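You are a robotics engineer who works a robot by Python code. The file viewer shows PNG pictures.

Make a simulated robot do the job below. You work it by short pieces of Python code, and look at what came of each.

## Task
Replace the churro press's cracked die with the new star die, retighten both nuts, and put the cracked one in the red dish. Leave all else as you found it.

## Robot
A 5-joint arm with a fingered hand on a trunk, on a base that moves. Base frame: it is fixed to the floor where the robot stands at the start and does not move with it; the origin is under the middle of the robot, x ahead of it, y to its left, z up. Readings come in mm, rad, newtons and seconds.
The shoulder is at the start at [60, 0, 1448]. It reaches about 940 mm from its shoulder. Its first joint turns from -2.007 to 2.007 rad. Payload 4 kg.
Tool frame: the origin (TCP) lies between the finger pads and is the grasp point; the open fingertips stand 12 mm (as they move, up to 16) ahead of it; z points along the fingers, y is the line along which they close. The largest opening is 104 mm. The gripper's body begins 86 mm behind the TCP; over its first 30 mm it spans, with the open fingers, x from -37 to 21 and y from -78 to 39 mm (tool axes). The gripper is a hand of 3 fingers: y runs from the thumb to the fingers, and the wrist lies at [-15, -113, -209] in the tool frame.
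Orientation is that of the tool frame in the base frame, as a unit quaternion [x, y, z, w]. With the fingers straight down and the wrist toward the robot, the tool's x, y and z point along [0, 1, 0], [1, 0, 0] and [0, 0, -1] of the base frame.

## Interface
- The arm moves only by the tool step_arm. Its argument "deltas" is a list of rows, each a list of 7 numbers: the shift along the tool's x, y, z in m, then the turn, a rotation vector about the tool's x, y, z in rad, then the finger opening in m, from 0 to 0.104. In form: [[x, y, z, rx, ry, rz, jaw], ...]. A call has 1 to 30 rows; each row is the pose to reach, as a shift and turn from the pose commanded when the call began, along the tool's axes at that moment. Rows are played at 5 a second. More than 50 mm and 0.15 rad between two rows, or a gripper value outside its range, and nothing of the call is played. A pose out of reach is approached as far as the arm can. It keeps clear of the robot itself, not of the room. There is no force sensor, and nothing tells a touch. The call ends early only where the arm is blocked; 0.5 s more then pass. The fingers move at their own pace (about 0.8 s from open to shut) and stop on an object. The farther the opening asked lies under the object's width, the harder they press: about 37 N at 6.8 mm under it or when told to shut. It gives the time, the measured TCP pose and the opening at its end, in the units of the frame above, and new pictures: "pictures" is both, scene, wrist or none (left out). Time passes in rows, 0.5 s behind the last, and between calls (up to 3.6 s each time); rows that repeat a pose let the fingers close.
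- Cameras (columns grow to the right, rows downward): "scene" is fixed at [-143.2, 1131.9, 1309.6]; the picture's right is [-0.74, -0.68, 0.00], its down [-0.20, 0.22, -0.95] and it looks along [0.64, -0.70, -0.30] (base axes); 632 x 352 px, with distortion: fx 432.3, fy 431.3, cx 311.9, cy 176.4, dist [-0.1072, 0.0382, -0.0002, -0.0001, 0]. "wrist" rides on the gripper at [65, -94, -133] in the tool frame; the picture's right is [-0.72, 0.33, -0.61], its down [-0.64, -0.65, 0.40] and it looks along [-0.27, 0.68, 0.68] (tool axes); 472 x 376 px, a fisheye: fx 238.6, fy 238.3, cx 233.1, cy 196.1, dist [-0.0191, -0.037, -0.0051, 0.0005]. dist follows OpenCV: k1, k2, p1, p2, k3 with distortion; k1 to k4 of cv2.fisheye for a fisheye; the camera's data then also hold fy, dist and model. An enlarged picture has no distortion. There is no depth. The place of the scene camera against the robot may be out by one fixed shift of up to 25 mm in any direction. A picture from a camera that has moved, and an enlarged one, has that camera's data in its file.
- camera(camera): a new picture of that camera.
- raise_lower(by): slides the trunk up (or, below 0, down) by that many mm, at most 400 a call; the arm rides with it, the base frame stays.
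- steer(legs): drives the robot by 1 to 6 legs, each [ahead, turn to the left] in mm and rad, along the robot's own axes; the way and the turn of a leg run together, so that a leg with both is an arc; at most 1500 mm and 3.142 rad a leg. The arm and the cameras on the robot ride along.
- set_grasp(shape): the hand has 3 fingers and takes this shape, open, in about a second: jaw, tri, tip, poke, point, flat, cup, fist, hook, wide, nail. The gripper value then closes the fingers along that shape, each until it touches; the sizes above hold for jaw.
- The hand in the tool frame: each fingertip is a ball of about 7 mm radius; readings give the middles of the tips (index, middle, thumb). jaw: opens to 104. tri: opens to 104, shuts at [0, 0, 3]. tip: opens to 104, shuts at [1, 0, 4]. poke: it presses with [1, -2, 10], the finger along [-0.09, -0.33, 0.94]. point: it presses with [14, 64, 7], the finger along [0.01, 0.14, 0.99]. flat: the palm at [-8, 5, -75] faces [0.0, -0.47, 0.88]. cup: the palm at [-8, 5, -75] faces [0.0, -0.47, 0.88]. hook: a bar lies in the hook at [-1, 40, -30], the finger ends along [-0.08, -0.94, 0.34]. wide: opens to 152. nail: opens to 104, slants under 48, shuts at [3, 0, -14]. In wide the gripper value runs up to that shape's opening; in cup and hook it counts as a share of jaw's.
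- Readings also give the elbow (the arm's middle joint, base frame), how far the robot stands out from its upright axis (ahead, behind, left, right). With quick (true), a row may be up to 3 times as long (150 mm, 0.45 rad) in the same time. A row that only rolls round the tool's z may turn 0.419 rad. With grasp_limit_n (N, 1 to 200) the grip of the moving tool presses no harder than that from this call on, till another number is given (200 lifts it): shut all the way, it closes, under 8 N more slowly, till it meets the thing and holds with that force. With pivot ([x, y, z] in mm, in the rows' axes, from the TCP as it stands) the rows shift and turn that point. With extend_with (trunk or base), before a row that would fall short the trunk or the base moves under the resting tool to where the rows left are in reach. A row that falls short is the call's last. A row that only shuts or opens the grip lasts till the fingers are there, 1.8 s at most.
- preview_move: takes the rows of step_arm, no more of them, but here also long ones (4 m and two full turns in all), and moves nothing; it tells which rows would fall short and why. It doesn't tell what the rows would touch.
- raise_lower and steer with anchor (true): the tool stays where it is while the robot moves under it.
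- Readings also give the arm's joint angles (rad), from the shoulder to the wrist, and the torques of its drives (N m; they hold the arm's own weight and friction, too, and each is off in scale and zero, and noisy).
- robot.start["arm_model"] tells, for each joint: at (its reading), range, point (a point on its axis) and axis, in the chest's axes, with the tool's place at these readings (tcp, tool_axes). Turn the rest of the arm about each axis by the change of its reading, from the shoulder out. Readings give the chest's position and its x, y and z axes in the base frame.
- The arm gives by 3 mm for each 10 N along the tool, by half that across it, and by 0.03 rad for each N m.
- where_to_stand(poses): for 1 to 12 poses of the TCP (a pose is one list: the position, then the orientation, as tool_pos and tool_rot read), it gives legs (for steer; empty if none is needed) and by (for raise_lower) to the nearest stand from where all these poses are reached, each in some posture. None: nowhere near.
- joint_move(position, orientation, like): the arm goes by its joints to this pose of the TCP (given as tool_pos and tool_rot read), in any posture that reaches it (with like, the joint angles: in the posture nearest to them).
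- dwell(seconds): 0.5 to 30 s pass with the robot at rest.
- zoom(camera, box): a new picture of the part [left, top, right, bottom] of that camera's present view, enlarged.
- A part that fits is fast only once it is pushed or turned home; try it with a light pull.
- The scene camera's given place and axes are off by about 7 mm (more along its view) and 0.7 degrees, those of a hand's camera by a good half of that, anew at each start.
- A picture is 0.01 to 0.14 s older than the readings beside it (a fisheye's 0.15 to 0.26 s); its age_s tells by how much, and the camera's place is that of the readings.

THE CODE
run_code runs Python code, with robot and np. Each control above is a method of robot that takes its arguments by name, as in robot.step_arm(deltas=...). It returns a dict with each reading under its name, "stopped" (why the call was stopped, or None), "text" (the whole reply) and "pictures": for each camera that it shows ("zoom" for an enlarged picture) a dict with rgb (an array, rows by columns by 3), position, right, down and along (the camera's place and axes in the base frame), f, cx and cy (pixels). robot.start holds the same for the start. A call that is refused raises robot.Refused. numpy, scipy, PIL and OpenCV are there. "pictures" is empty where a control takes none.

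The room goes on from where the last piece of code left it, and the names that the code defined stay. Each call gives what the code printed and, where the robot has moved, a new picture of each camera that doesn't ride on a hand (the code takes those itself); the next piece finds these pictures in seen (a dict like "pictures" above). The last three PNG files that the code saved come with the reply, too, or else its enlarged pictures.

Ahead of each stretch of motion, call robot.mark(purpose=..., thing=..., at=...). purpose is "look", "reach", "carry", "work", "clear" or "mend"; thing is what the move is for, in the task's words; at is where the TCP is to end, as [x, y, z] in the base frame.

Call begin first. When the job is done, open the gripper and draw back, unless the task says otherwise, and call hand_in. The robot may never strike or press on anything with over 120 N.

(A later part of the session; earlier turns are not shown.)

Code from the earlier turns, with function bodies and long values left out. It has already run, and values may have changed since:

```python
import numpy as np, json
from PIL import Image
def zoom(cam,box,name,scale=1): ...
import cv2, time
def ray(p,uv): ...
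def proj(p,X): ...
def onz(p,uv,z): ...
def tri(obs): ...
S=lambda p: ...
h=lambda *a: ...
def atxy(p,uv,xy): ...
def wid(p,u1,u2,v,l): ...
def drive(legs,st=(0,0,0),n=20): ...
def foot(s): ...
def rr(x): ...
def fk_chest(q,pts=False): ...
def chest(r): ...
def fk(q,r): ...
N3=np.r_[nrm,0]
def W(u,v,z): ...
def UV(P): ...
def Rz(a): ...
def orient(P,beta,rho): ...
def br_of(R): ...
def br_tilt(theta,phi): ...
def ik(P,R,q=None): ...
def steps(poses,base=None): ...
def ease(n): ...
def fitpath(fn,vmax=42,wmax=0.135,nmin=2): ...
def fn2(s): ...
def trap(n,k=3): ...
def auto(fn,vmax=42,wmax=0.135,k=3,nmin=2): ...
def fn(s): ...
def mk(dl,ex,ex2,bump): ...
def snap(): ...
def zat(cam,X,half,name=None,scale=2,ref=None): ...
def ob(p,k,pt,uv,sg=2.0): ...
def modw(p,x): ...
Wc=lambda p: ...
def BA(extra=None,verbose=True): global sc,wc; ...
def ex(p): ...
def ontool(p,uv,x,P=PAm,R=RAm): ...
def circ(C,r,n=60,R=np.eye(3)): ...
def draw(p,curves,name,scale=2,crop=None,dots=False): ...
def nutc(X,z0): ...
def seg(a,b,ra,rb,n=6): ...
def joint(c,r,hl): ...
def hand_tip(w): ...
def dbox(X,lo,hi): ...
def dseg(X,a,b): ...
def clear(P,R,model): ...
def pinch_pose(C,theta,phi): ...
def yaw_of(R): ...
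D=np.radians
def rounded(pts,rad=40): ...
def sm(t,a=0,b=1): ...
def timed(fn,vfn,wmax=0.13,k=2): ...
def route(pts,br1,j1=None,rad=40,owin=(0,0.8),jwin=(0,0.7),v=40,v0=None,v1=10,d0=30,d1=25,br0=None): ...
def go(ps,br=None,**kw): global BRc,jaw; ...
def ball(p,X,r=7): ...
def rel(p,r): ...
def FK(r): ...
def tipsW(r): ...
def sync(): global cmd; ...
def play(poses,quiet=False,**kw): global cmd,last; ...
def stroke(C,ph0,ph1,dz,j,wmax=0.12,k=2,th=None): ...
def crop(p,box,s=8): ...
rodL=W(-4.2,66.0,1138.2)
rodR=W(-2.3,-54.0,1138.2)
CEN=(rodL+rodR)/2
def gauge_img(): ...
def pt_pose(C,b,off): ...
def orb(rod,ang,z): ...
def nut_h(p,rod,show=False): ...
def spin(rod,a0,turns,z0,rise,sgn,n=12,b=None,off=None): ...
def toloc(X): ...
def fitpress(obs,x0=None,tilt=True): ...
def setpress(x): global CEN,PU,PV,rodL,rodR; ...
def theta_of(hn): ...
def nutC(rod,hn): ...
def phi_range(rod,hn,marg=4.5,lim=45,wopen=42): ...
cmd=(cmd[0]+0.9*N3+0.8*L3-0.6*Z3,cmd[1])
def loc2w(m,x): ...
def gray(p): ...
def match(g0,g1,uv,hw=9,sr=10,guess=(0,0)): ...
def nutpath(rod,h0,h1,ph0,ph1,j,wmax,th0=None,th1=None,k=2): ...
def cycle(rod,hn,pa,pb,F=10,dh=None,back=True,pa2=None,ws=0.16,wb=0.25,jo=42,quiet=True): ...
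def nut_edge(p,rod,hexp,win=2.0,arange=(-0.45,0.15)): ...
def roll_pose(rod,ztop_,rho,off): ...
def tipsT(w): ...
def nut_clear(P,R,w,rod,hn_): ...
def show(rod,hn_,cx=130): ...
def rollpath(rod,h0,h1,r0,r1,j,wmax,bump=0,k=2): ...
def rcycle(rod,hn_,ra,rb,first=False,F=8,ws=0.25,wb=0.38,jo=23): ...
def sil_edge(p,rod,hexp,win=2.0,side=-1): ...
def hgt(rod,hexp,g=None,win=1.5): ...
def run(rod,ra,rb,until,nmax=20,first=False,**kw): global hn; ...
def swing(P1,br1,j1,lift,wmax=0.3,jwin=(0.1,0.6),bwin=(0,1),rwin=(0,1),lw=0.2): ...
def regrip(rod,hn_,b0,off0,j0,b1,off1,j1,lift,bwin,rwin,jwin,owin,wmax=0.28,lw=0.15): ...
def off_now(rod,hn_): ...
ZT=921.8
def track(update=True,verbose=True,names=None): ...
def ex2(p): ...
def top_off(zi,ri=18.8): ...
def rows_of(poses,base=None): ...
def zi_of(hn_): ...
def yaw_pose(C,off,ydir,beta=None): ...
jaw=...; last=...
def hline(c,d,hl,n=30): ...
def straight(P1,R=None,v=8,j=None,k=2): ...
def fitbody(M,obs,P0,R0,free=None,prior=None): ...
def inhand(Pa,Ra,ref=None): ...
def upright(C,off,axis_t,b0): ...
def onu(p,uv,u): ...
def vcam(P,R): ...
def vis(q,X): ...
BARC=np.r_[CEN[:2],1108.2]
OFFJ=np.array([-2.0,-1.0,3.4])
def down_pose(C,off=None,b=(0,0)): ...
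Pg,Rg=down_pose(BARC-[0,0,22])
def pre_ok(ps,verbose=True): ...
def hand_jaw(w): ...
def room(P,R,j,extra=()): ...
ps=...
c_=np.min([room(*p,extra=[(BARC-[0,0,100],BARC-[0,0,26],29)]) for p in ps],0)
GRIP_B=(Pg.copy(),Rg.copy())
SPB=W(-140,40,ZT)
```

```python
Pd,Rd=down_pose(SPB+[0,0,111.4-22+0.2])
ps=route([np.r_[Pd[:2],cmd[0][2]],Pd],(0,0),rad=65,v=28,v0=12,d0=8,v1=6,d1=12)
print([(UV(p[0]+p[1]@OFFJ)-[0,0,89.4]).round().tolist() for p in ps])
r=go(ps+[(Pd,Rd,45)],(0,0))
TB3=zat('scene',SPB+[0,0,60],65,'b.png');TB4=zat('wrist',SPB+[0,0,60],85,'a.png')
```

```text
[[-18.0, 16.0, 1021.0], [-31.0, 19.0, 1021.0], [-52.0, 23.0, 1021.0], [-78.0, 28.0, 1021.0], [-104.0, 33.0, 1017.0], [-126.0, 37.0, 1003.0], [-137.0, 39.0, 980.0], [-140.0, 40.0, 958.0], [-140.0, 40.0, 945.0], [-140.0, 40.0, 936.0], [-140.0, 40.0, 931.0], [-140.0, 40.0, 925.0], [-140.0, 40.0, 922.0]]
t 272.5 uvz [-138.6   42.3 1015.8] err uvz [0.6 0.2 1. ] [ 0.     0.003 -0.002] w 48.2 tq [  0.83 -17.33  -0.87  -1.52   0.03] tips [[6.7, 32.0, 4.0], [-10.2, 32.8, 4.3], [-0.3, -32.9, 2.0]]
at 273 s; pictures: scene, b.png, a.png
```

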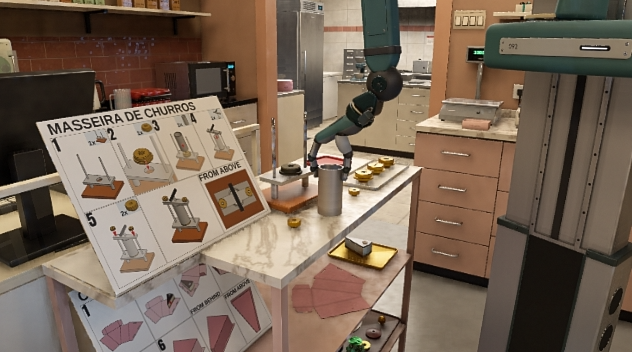

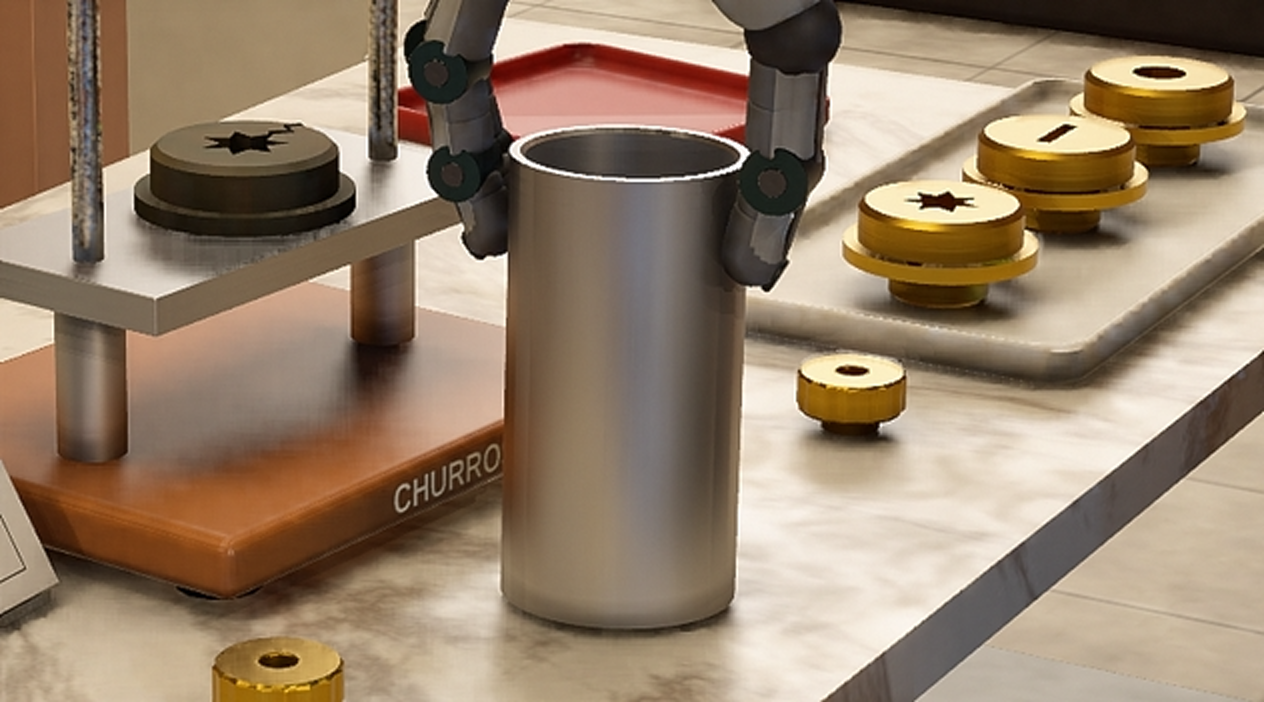

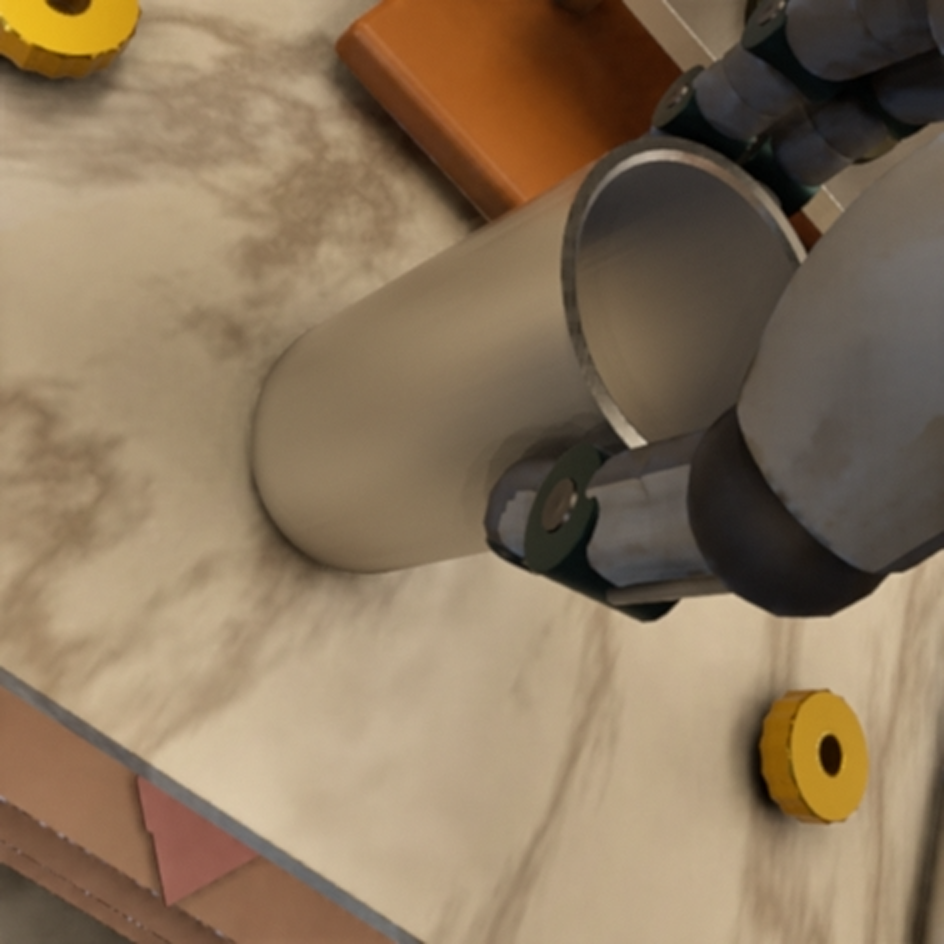

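```python
import inspect
sp=robot.camera(camera='scene')['pictures']['scene']
Image.fromarray(cv2.resize(sp['rgb'],None,fx=2,fy=2,interpolation=cv2.INTER_CUBIC)).save('s.png')
w=snap();Image.fromarray(cv2.resize(w['rgb'],None,fx=2,fy=2,interpolation=cv2.INTER_CUBIC)).save('w.png')
z=zat('scene',W(-60,0,980),60,'z.png')
print(CEN,UV(CEN),UV(rodL),UV(rodR),OFFJ,GRIP_B.keys() if isinstance(GRIP_B,dict) else GRIP_B)
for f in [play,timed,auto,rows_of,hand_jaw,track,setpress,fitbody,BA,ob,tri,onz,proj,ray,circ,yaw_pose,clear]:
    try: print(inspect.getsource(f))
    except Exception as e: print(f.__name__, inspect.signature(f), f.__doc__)
```

```text
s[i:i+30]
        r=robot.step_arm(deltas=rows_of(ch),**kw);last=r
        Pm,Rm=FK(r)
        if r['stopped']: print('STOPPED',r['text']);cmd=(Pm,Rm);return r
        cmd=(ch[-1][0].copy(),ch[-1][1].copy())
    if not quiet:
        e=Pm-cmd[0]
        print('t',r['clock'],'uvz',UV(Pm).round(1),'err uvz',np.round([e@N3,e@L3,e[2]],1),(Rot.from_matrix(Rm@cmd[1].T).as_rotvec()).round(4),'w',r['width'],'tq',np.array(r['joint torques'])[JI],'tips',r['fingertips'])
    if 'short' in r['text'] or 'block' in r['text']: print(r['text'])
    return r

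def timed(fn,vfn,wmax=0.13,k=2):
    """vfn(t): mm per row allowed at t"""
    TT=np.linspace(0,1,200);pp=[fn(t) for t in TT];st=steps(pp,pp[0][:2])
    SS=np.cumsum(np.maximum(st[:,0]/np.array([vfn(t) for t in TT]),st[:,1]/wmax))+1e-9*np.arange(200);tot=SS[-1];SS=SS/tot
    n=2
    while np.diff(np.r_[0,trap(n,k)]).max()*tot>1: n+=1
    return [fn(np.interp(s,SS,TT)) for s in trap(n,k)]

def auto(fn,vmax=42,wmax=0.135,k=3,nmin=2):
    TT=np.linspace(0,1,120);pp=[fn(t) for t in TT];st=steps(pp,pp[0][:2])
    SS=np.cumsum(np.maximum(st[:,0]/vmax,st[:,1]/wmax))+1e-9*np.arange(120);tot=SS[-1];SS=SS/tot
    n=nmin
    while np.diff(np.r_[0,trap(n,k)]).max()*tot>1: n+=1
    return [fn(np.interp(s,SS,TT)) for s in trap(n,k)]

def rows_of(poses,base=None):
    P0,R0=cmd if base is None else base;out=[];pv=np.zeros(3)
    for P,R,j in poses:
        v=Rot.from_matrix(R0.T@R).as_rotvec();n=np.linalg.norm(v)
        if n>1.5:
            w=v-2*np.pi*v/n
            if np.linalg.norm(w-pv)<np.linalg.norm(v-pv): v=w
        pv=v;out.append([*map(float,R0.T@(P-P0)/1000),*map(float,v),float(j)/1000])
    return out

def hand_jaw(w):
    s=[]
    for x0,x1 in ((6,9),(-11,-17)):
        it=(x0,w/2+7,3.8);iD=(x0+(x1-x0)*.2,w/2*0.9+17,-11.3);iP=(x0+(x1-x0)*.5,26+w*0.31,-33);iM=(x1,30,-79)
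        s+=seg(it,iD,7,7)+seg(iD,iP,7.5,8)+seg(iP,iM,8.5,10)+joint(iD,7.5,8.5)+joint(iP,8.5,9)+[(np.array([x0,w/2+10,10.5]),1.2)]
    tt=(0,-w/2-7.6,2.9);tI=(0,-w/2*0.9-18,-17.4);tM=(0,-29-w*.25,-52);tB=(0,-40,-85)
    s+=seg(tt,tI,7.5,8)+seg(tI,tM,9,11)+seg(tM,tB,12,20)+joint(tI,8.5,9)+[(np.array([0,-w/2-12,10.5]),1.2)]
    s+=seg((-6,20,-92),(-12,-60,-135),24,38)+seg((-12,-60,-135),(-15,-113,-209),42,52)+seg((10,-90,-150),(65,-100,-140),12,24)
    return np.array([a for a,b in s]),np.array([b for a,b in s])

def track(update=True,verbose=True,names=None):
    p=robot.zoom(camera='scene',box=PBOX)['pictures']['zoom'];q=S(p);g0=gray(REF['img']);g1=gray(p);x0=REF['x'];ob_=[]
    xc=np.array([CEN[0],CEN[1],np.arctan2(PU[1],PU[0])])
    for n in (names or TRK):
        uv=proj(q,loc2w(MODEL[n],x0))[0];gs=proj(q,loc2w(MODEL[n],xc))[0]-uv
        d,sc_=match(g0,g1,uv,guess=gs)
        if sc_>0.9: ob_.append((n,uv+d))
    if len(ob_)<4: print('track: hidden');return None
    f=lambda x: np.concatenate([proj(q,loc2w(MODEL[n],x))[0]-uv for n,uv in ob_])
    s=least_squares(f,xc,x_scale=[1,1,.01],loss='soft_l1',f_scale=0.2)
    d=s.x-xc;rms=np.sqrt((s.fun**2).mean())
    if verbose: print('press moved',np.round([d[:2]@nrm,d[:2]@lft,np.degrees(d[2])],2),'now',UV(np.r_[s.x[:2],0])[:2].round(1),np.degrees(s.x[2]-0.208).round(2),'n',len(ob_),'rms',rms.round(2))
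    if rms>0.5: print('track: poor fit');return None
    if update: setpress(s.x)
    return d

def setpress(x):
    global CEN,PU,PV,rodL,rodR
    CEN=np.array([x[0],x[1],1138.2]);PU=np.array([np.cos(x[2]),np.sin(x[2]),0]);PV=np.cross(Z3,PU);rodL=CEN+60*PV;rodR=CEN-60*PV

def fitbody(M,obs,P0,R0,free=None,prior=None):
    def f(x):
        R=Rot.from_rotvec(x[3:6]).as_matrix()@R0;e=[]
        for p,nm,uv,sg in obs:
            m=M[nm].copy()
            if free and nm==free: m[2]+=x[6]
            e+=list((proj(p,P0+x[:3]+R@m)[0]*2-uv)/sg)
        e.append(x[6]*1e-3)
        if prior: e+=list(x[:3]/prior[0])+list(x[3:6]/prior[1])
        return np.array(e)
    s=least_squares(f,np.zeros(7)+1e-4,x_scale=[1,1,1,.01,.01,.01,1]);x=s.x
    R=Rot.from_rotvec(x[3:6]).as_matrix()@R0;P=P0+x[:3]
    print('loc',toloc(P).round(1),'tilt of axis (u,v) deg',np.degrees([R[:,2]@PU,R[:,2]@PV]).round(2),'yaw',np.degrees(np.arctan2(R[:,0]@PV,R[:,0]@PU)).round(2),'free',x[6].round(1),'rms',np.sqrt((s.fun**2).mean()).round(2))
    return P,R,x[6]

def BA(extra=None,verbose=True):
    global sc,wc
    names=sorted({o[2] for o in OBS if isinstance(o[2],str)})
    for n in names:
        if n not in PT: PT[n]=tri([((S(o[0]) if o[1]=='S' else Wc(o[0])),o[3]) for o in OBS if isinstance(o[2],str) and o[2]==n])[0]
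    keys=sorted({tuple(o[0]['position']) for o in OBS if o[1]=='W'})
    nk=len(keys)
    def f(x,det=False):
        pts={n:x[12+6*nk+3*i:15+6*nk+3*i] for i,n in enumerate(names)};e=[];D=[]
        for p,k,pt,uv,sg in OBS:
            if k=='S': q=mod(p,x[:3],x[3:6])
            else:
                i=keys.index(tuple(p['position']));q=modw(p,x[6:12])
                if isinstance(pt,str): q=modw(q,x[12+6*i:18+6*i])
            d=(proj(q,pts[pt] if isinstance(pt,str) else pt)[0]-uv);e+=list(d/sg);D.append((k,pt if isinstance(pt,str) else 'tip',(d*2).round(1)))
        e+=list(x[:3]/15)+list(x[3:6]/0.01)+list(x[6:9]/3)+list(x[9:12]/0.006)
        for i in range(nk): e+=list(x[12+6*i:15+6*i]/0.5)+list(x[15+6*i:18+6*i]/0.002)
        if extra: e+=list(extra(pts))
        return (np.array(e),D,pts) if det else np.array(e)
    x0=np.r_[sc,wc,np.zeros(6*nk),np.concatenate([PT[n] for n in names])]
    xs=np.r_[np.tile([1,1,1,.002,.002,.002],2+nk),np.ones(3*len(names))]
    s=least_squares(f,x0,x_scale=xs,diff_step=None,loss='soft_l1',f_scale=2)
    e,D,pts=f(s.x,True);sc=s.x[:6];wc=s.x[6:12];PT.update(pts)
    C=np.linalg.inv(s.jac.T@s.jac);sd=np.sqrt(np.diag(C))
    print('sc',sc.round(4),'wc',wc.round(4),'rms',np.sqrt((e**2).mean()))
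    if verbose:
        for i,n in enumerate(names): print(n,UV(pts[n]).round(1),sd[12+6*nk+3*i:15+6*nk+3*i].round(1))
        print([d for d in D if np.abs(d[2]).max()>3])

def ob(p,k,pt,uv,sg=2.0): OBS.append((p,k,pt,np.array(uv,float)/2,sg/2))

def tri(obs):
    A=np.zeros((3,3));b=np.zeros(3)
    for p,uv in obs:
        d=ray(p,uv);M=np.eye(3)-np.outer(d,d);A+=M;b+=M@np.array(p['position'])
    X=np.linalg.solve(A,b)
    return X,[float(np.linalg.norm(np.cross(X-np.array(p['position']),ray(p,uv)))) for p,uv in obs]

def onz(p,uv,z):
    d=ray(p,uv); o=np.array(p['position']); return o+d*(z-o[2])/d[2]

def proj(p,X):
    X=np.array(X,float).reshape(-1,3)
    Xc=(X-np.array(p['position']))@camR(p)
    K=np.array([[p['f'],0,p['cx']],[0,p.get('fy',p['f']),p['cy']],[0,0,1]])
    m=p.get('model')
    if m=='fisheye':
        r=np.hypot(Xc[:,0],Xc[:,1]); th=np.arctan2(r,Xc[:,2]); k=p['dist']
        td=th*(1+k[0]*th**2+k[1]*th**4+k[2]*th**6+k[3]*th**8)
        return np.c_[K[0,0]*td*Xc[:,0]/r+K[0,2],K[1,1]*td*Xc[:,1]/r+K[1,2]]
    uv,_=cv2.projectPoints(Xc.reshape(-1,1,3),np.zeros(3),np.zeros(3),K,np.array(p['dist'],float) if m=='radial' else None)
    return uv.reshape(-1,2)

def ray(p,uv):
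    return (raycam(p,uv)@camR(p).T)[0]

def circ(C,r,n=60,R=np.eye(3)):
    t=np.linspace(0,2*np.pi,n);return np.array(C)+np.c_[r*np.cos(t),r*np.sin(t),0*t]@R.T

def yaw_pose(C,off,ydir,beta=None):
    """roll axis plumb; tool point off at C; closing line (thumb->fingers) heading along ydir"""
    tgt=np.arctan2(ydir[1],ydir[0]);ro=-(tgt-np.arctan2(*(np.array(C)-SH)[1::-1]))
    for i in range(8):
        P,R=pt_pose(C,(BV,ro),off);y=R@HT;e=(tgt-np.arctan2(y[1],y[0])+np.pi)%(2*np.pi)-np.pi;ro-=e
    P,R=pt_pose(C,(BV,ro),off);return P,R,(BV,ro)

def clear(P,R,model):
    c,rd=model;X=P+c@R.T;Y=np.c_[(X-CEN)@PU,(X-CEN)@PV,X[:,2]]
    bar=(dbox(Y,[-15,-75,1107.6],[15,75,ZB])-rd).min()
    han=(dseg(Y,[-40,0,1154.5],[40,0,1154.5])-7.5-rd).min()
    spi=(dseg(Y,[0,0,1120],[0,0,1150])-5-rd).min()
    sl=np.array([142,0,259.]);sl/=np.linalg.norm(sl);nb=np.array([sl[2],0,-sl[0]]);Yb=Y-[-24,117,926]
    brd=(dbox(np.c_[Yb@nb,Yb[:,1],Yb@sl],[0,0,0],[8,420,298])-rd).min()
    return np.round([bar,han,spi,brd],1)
at 273 s; pictures: s.png, w.png, z.png
```

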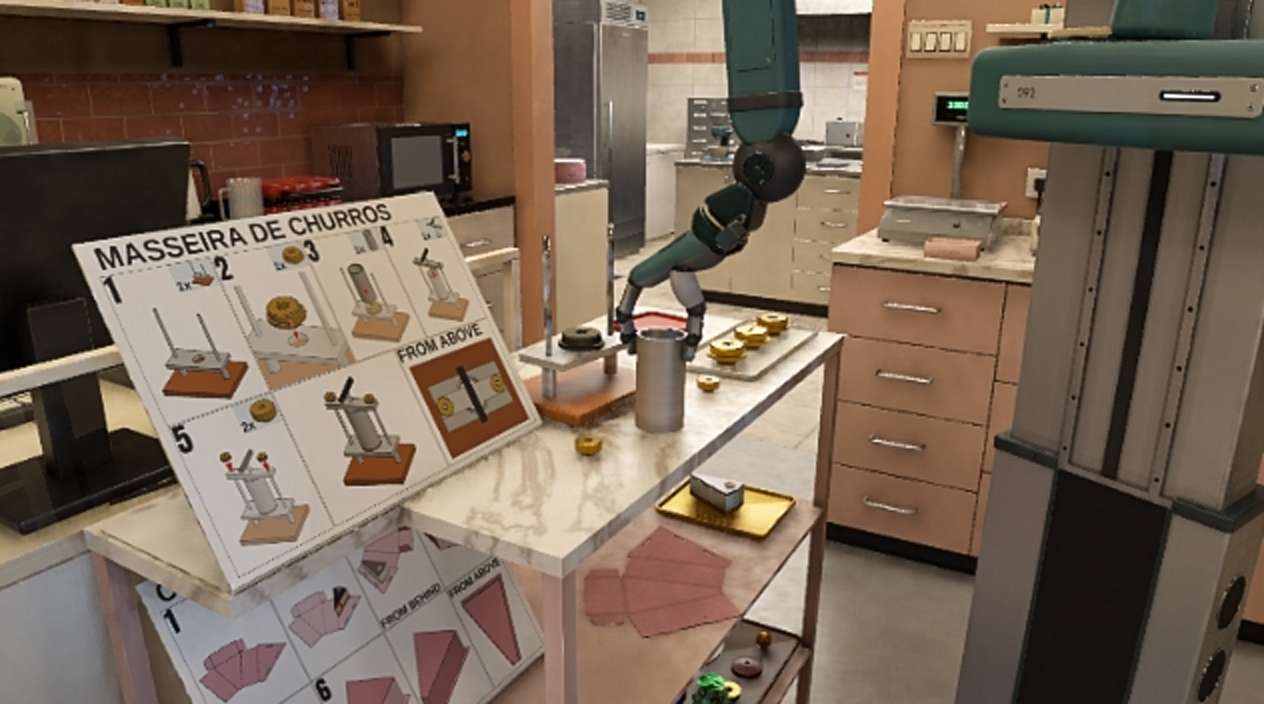

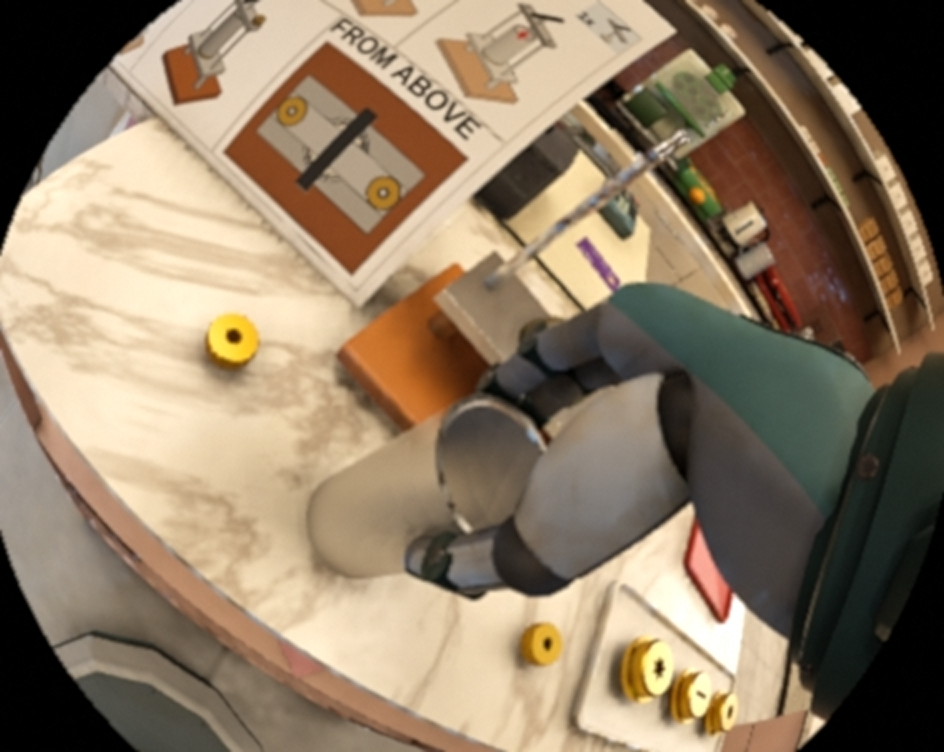

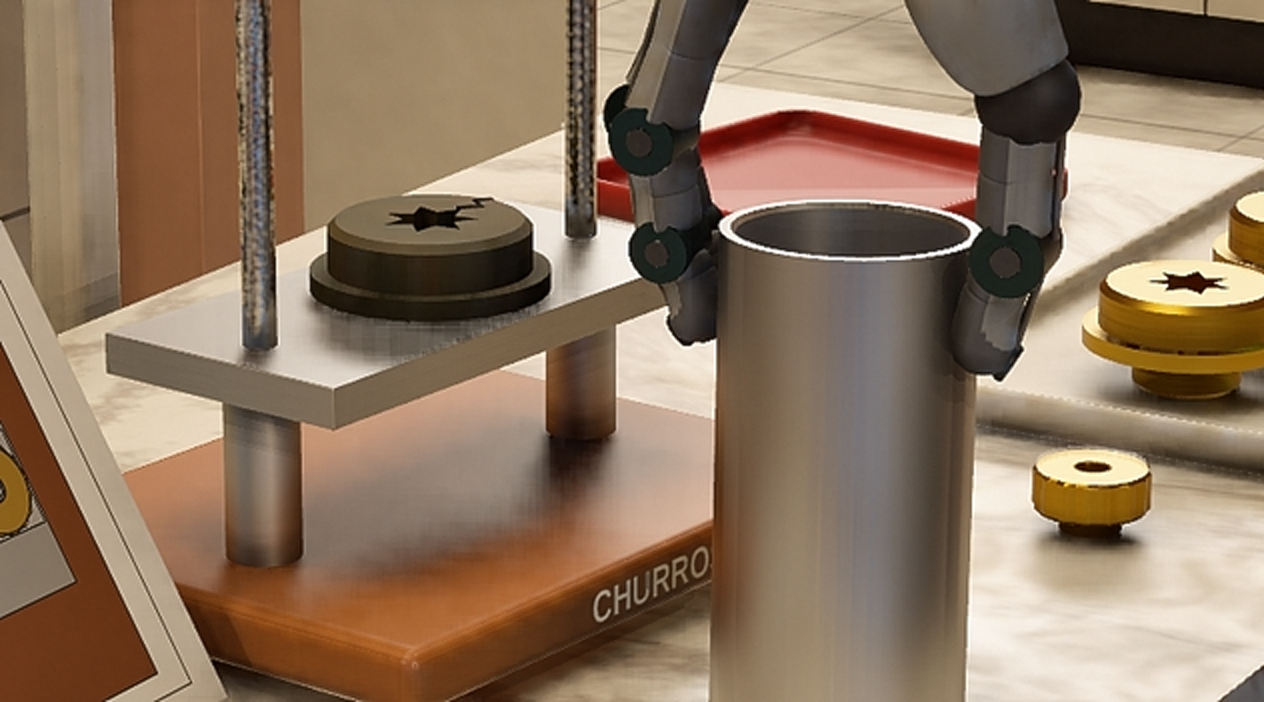

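```python
print(OFFJ, UV(CEN),UV(rodL),UV(rodR))
print({k:(v if k!='img' else '') for k,v in GRIP_B.items()} if isinstance(GRIP_B,dict) else GRIP_B)
d=track(update=False)
z=zat('scene',CEN*[1,1,0]+[0,0,1000],24,'z0.png')
ZP=992.8
c0=CEN*[1,1,0]
draw(S(z),[circ(c0+[0,0,1010.5],23),circ(c0+[0,0,ZP+4],29),circ(c0+[0,0,ZP],29),circ(c0+[0,0,1009],24.5)],'z.png')
z2=zat('scene',SPB+[0,0,10],24,'z2.png')
draw(S(z2),[circ(SPB,29)],'z2.png')
```

```text
[-2.  -1.   3.4] [ -12.092   15.38  1138.2  ] [  -5.828   75.052 1138.2  ] [ -18.356  -44.292 1138.2  ]
(array([ 603.688,  415.573, 1089.6  ]), array([[-0.211,  0.977, -0.   ],
       [ 0.977,  0.211, -0.   ],
       [-0.   , -0.   , -1.   ]]))
track: hidden
at 273 s; pictures: z0.png, z.png, z2.png
```

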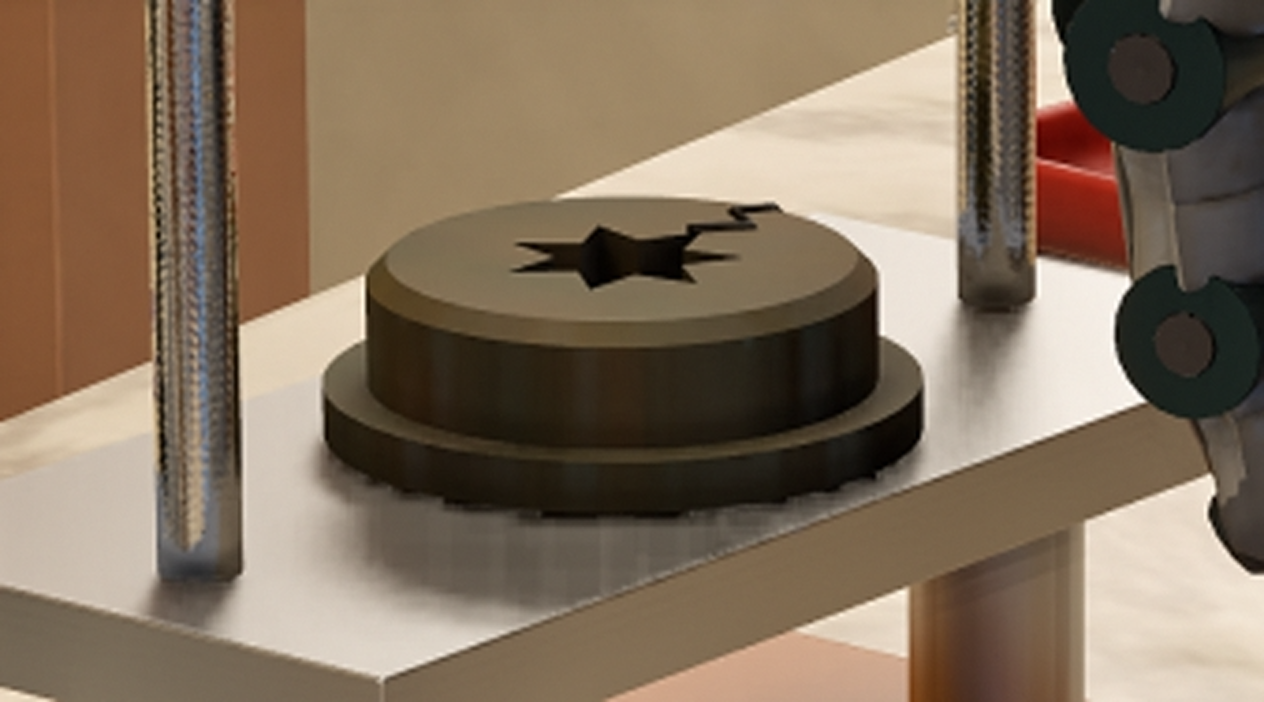

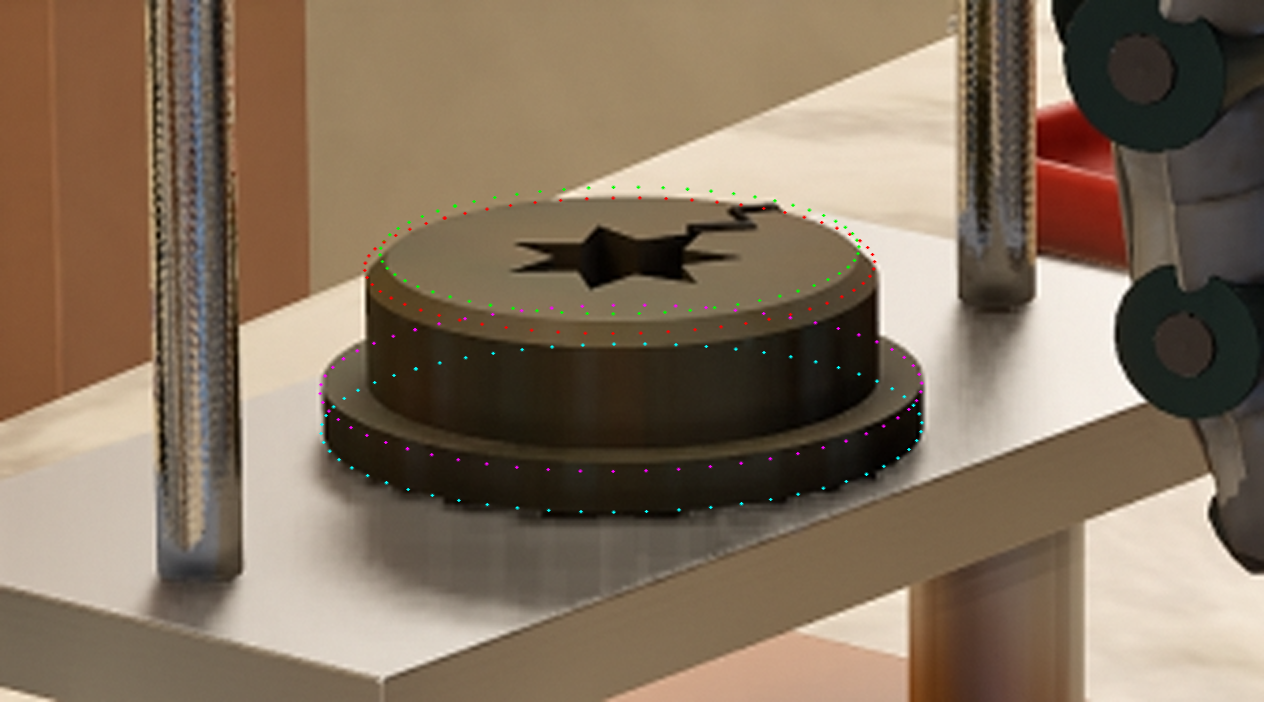

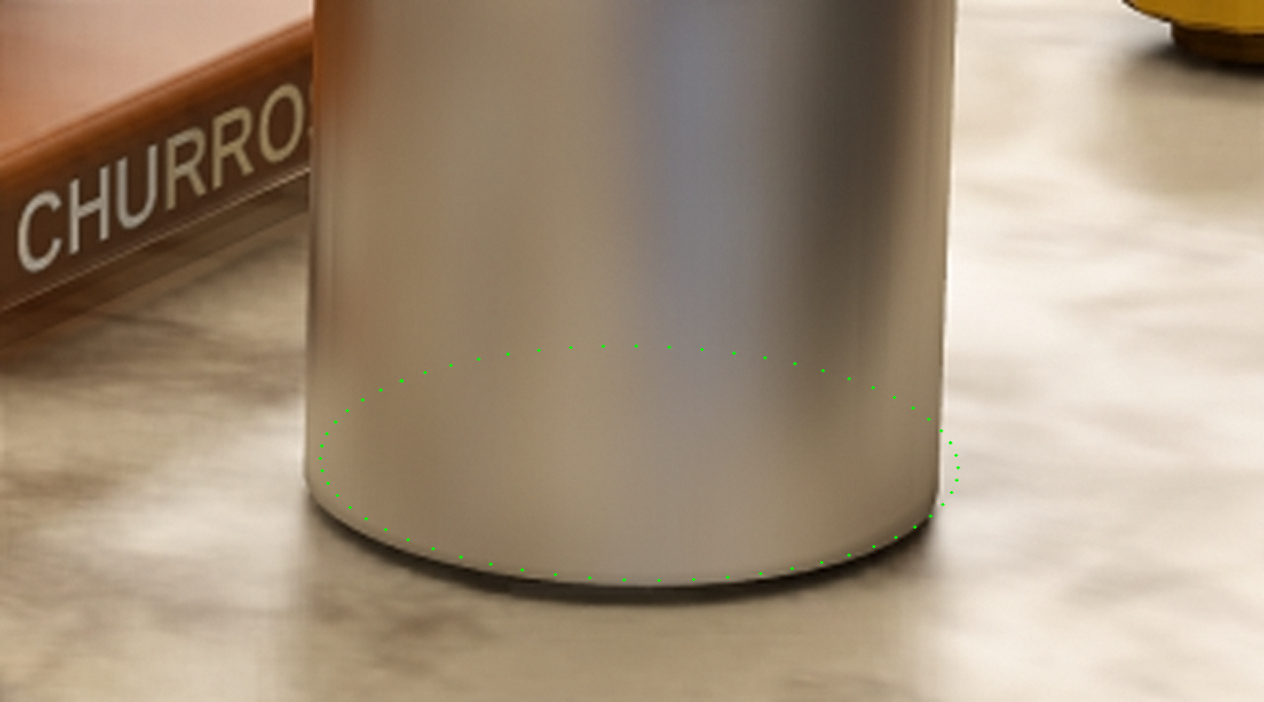

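```python
ZD=1009.8
BD=(D(-2),0)
CD=np.r_[CEN[:2],1004.4]
OFFD=np.array([-2.,-0.6,3.1])
Pg,Rg=pt_pose(CD,BD,OFFD)
print(UV(Pg))
BAR=[(SPB+[0,0,29],SPB+[0,0,111.4-10],31)]
P0=cmd[0].copy()
rel=[(P0-[0,0,0.6],cmd[1],45),(P0-[0,0,1.0],cmd[1],45),(P0-[0,0,1.0],cmd[1],76)]
_c=cmd;_j=jaw
cmd=(rel[-1][0],cmd[1]);jaw=76
ps=route([np.r_[P0[:2],1062],np.r_[Pg[:2],1062],Pg],BD,70,rad=18,owin=(0.2,0.7),jwin=(0.3,0.7),v=35,v0=12,v1=9,d0=20,d1=15)
cmd=_c;jaw=_j
for P,R,j in ps:
    c,rd=hand_jaw(j);X=P+c@R.T
    rr=np.hypot(*(X-SPB)[:,:2].T);dz=X[:,2]-1033.2
    db=(np.hypot(np.maximum(rr-29,0),np.maximum(dz,0))-rd).min()
    print(UV(P).round(0),round(j),room(P,R,j),db.round(1))
print(pre_ok(ps))
```

```text
[ -11.61    17.382 1007.519]
[-139.   42. 1020.] 76 [ 85.9  72.9 122.7] 8.1
[-139.   42. 1031.] 76 [ 97.5  72.9 127. ] 8.1
[-139.   42. 1045.] 76 [111.4  72.9 132.2] 10.5
[-127.   40. 1061.] 76 [127.7  61.7 130.8] 18.1
[ -95.   34. 1062.] 75 [127.7  35.7 113. ] 16.5
[ -62.   27. 1062.] 72 [127.   26.  100.2] 16.5
[ -28.   21. 1062.] 70 [126.6  31.5  93.9] 41.2
[ -12.   17. 1046.] 70 [111.1  23.   92.7] 50.0
[ -12.   17. 1031.] 70 [95.2 20.4 92.4] 44.0
[ -12.   17. 1021.] 70 [85.3 20.4 92.4] 42.2
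[ -12.   17. 1012.] 70 [76.6 20.4 92.4] 42.1
[ -12.   17. 1008.] 70 [72.2 20.4 92.5] 42.1
True
at 273 s; pictures: scene
```

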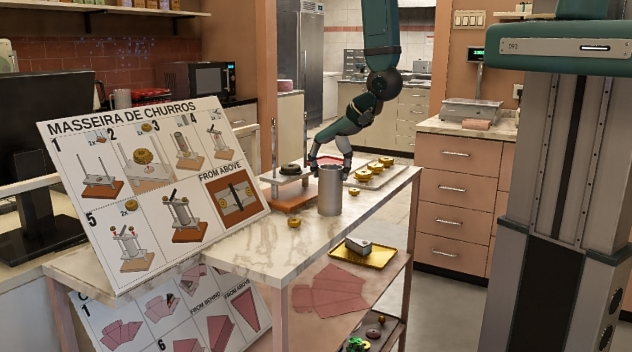

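```python
PUT_B=(rel[-1][0].copy(),cmd[1].copy())
robot.mark(purpose='clear',thing='barrel',at=[float(x) for x in PUT_B[0]])
r=go(rel)
robot.mark(purpose='reach',thing='cracked die',at=[float(x) for x in Pg])
r=go(ps,BD)
```

```text
t 274.0 uvz [-139.3   42.3 1013. ] err uvz [-0.2  0.3 -0.8] [-0.001  0.004  0.   ] w 80.5 tq [  0.93 -15.31  -0.61  -0.89  -0.03] tips [[5.6, 45.8, 4.4], [-11.1, 45.2, 4.7], [-0.2, -45.2, 3.1]]
t 276.8 uvz [ -11.6   16.8 1007.5] err uvz [-0.  -0.6 -0. ] [-0.003  0.001  0.003] w 72.7 tq [  1.26 -17.27  -2.97  -0.83  -0.04] tips [[5.7, 41.9, 5.3], [-11.3, 42.4, 4.2], [0.0, -42.8, 2.7]]
at 277 s; pictures: scene
```

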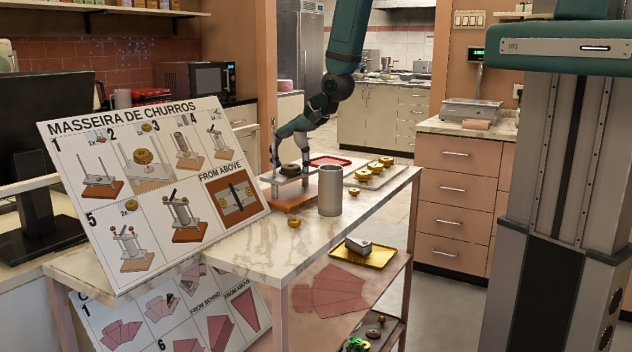

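```python
c0=CEN*[1,1,0]
z=zat('scene',c0+[0,0,1005],30,'z0.png')
w=snap()
zw=zat('wrist',c0+[0,0,1005],55,'z1.png',ref=w)
IMG_OLD_OPEN=zw
draw(Wc(zw),[circ(c0+[0,0,ZD],22.7),circ(c0+[0,0,997.5],29)],'z1.png')
Image.fromarray(cv2.resize(w['rgb'],None,fx=2,fy=2,interpolation=cv2.INTER_CUBIC)).save('w.png')
```

```text
at 277 s; pictures: z0.png, z1.png, w.png
```

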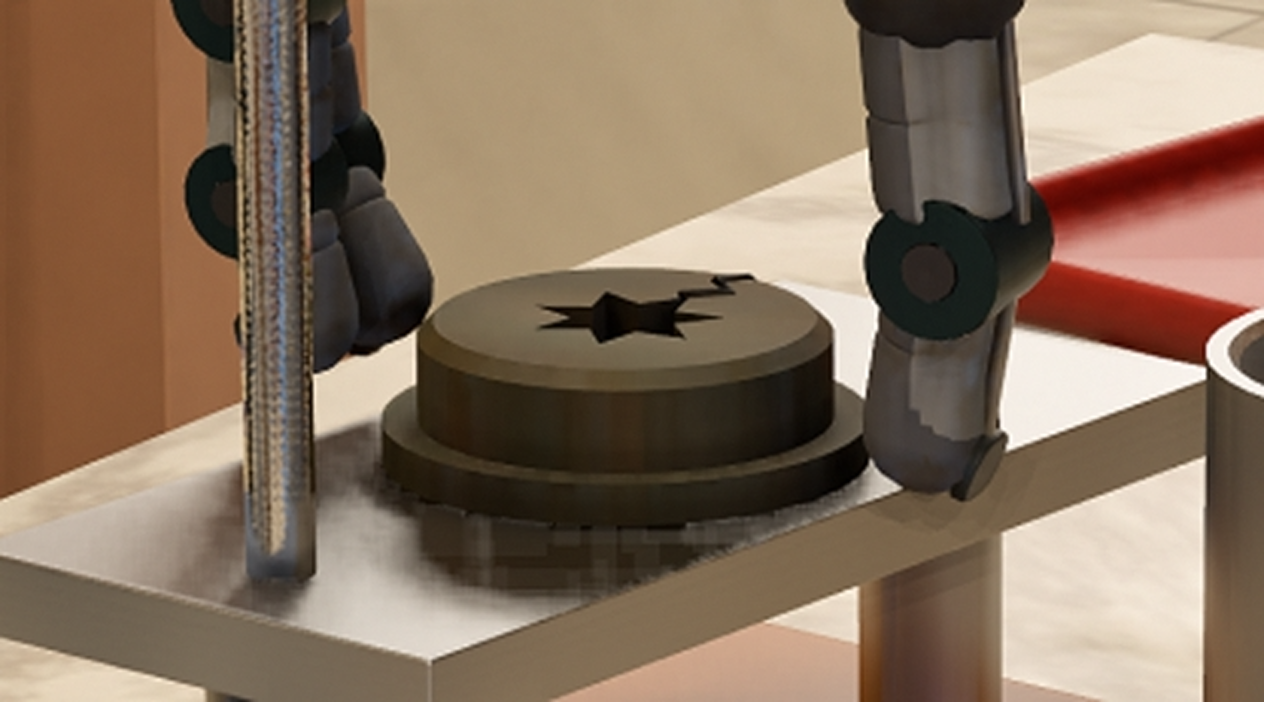

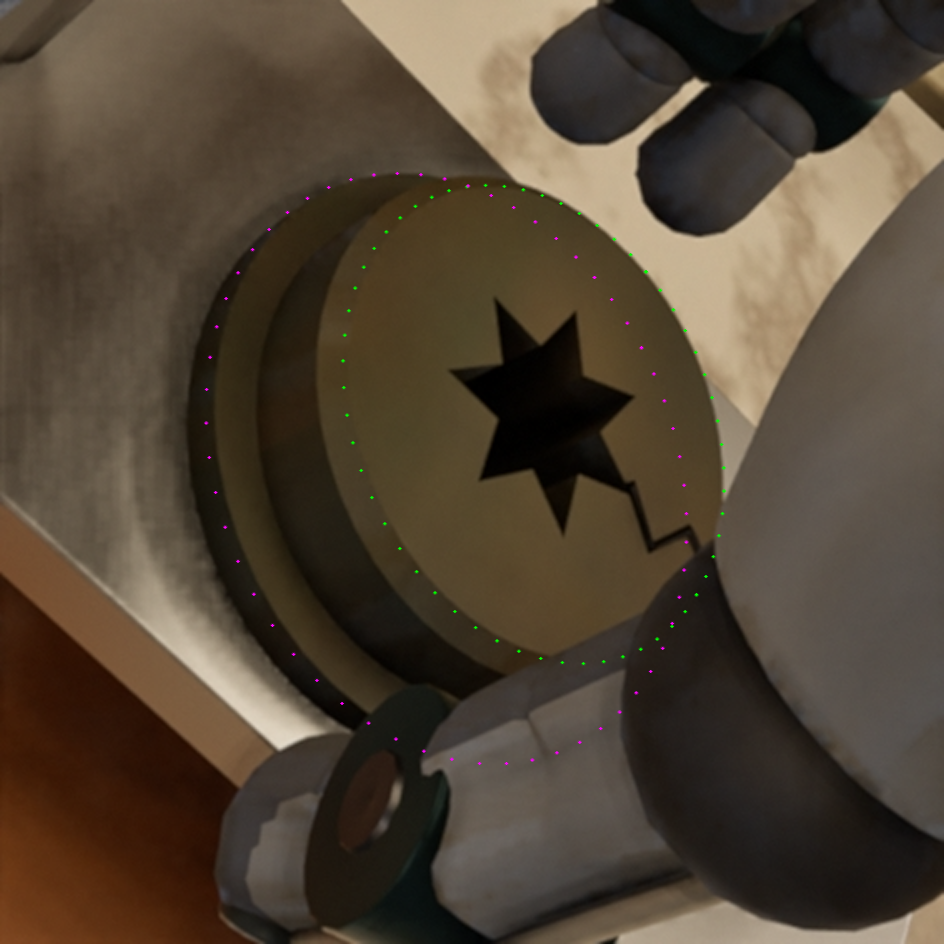

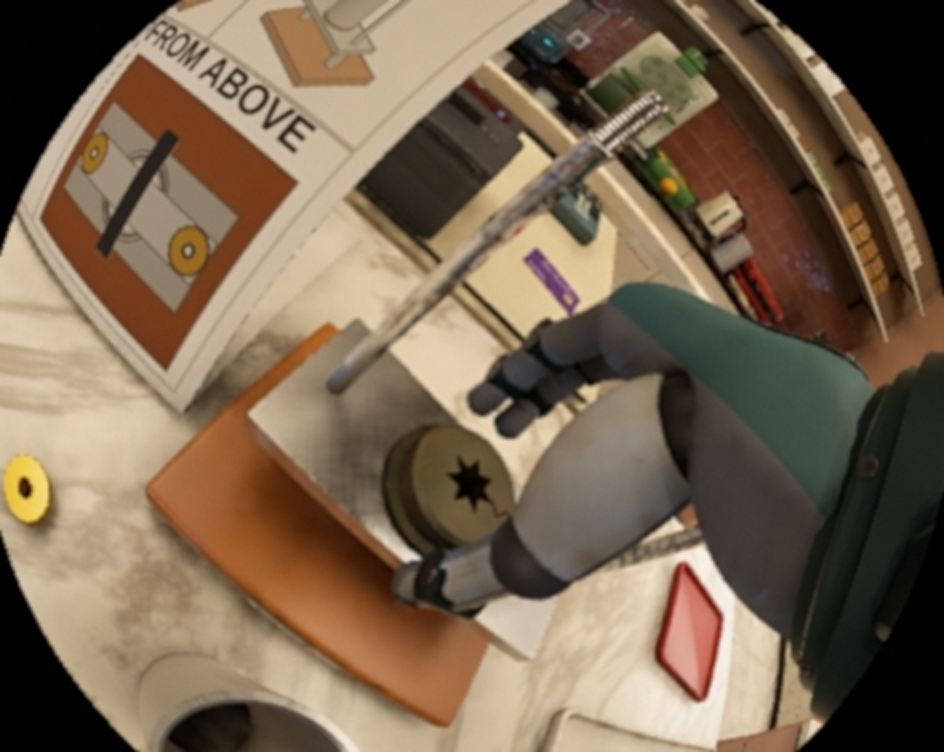

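```python
zd_w=zat('wrist',W(70,-322,930),42,'z1.png',ref=w)
zd_s=zat('scene',W(70,-322,930),32,'z0.png')
```

```text
at 277 s; pictures: z1.png, z0.png
```

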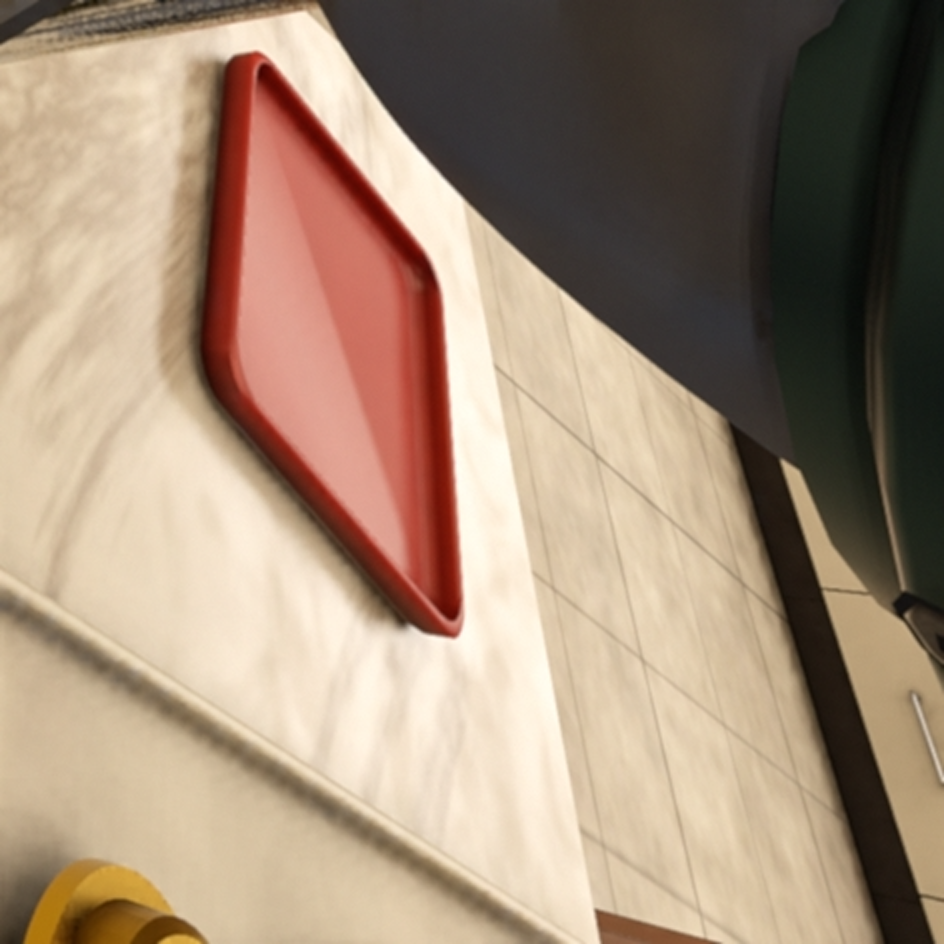

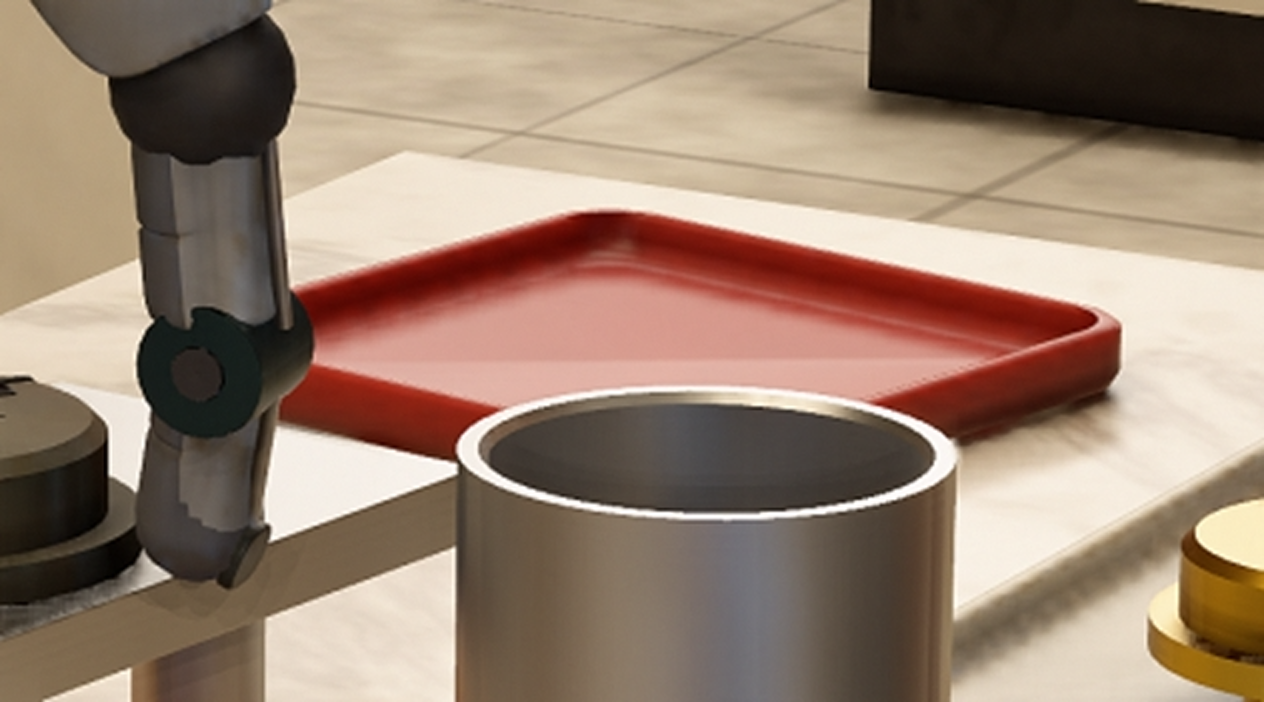

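```python
a,b=Wc(zd_w),S(zd_s)
for uw,us in [((437,275),(608,211)),((458,632),(1115,322))]:
    X,e=tri([(a,h(*uw)),(b,h(*us))]);print(UV(X).round(1),e)
for zz in (932,935):
    cs=[UV(onz(a,h(*p),zz)) for p in [(258,55),(437,275),(458,632),(228,365)]]
    print(np.round(cs,0),np.mean(cs,0))
    print([UV(onz(b,h(*p),zz)).round(0) for p in [(608,211),(1115,322)]])
GRIP_D=(cmd[0].copy(),cmd[1].copy())
robot.mark(purpose='reach',thing='cracked die',at=[float(x) for x in cmd[0]])
r=go([(cmd[0],cmd[1],36)],grasp_limit_n=18)
```

```text
[ 112.1 -385.3  934.9] [0.5172598596663223, 0.5172598596662654]
[   9.2 -374.8  930.9] [1.1873622423909098, 1.1873622423909618]
[[ 137. -284.  932.]
 [ 115. -391.  932.]
 [   9. -370.  932.]
 [  30. -259.  932.]] [  72.806 -326.047  932.   ]
[array([ 118., -396.,  932.]), array([   8., -374.,  932.])]
[[ 133. -279.  935.]
 [ 112. -384.  935.]
 [   7. -363.  935.]
 [  28. -254.  935.]] [  70.072 -320.039  935.   ]
[array([ 112., -386.,  935.]), array([   3., -364.,  935.])]
t 278.1 uvz [ -10.6   16.9 1007.6] err uvz [ 1.  -0.5  0. ] [-0.003  0.002  0.003] w 41.7 tq [  0.78 -16.26  -1.28  -0.11  -0.05] tips [[5.5, 27.3, 4.2], [-11.7, 27.8, 4.2], [0.6, -30.0, 2.8]]
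at 278 s; pictures: scene
```

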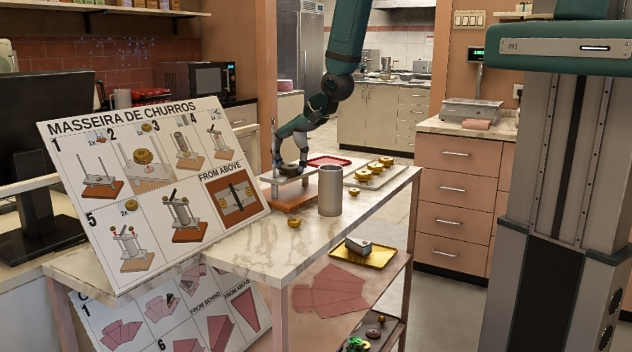

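```python
w=snap()
IMG_OLD_SHUT=zat('wrist',c0+[0,0,1005],55,'z1.png',ref=w)
SC_OLD_SHUT=zat('scene',c0+[0,0,1005],30,'z0.png')
FK_OLD_SHUT=FK(last)
P1=cmd[0]+0.8*N3+[0,0,26]
robot.mark(purpose='carry',thing='cracked die',at=[float(x) for x in P1])
P0=cmd[0].copy()
ps=[(P0+0.8*N3*min(1,k/3)+[0,0,k],cmd[1],36) for k in (2,6,12,19,24,26)]
r=go(ps)
```

```text
t 279.7 uvz [ -11.9   18.  1033.3] err uvz [-1.1  0.6 -0.2] [-0.004  0.002  0.005] w 40.2 tq [  0.79 -18.78  -3.97  -1.31   0.02] tips [[6.4, 27.1, 4.5], [-10.8, 27.8, 4.9], [0.3, -30.8, 3.7]]
at 280 s; pictures: scene, z1.png, z0.png
```

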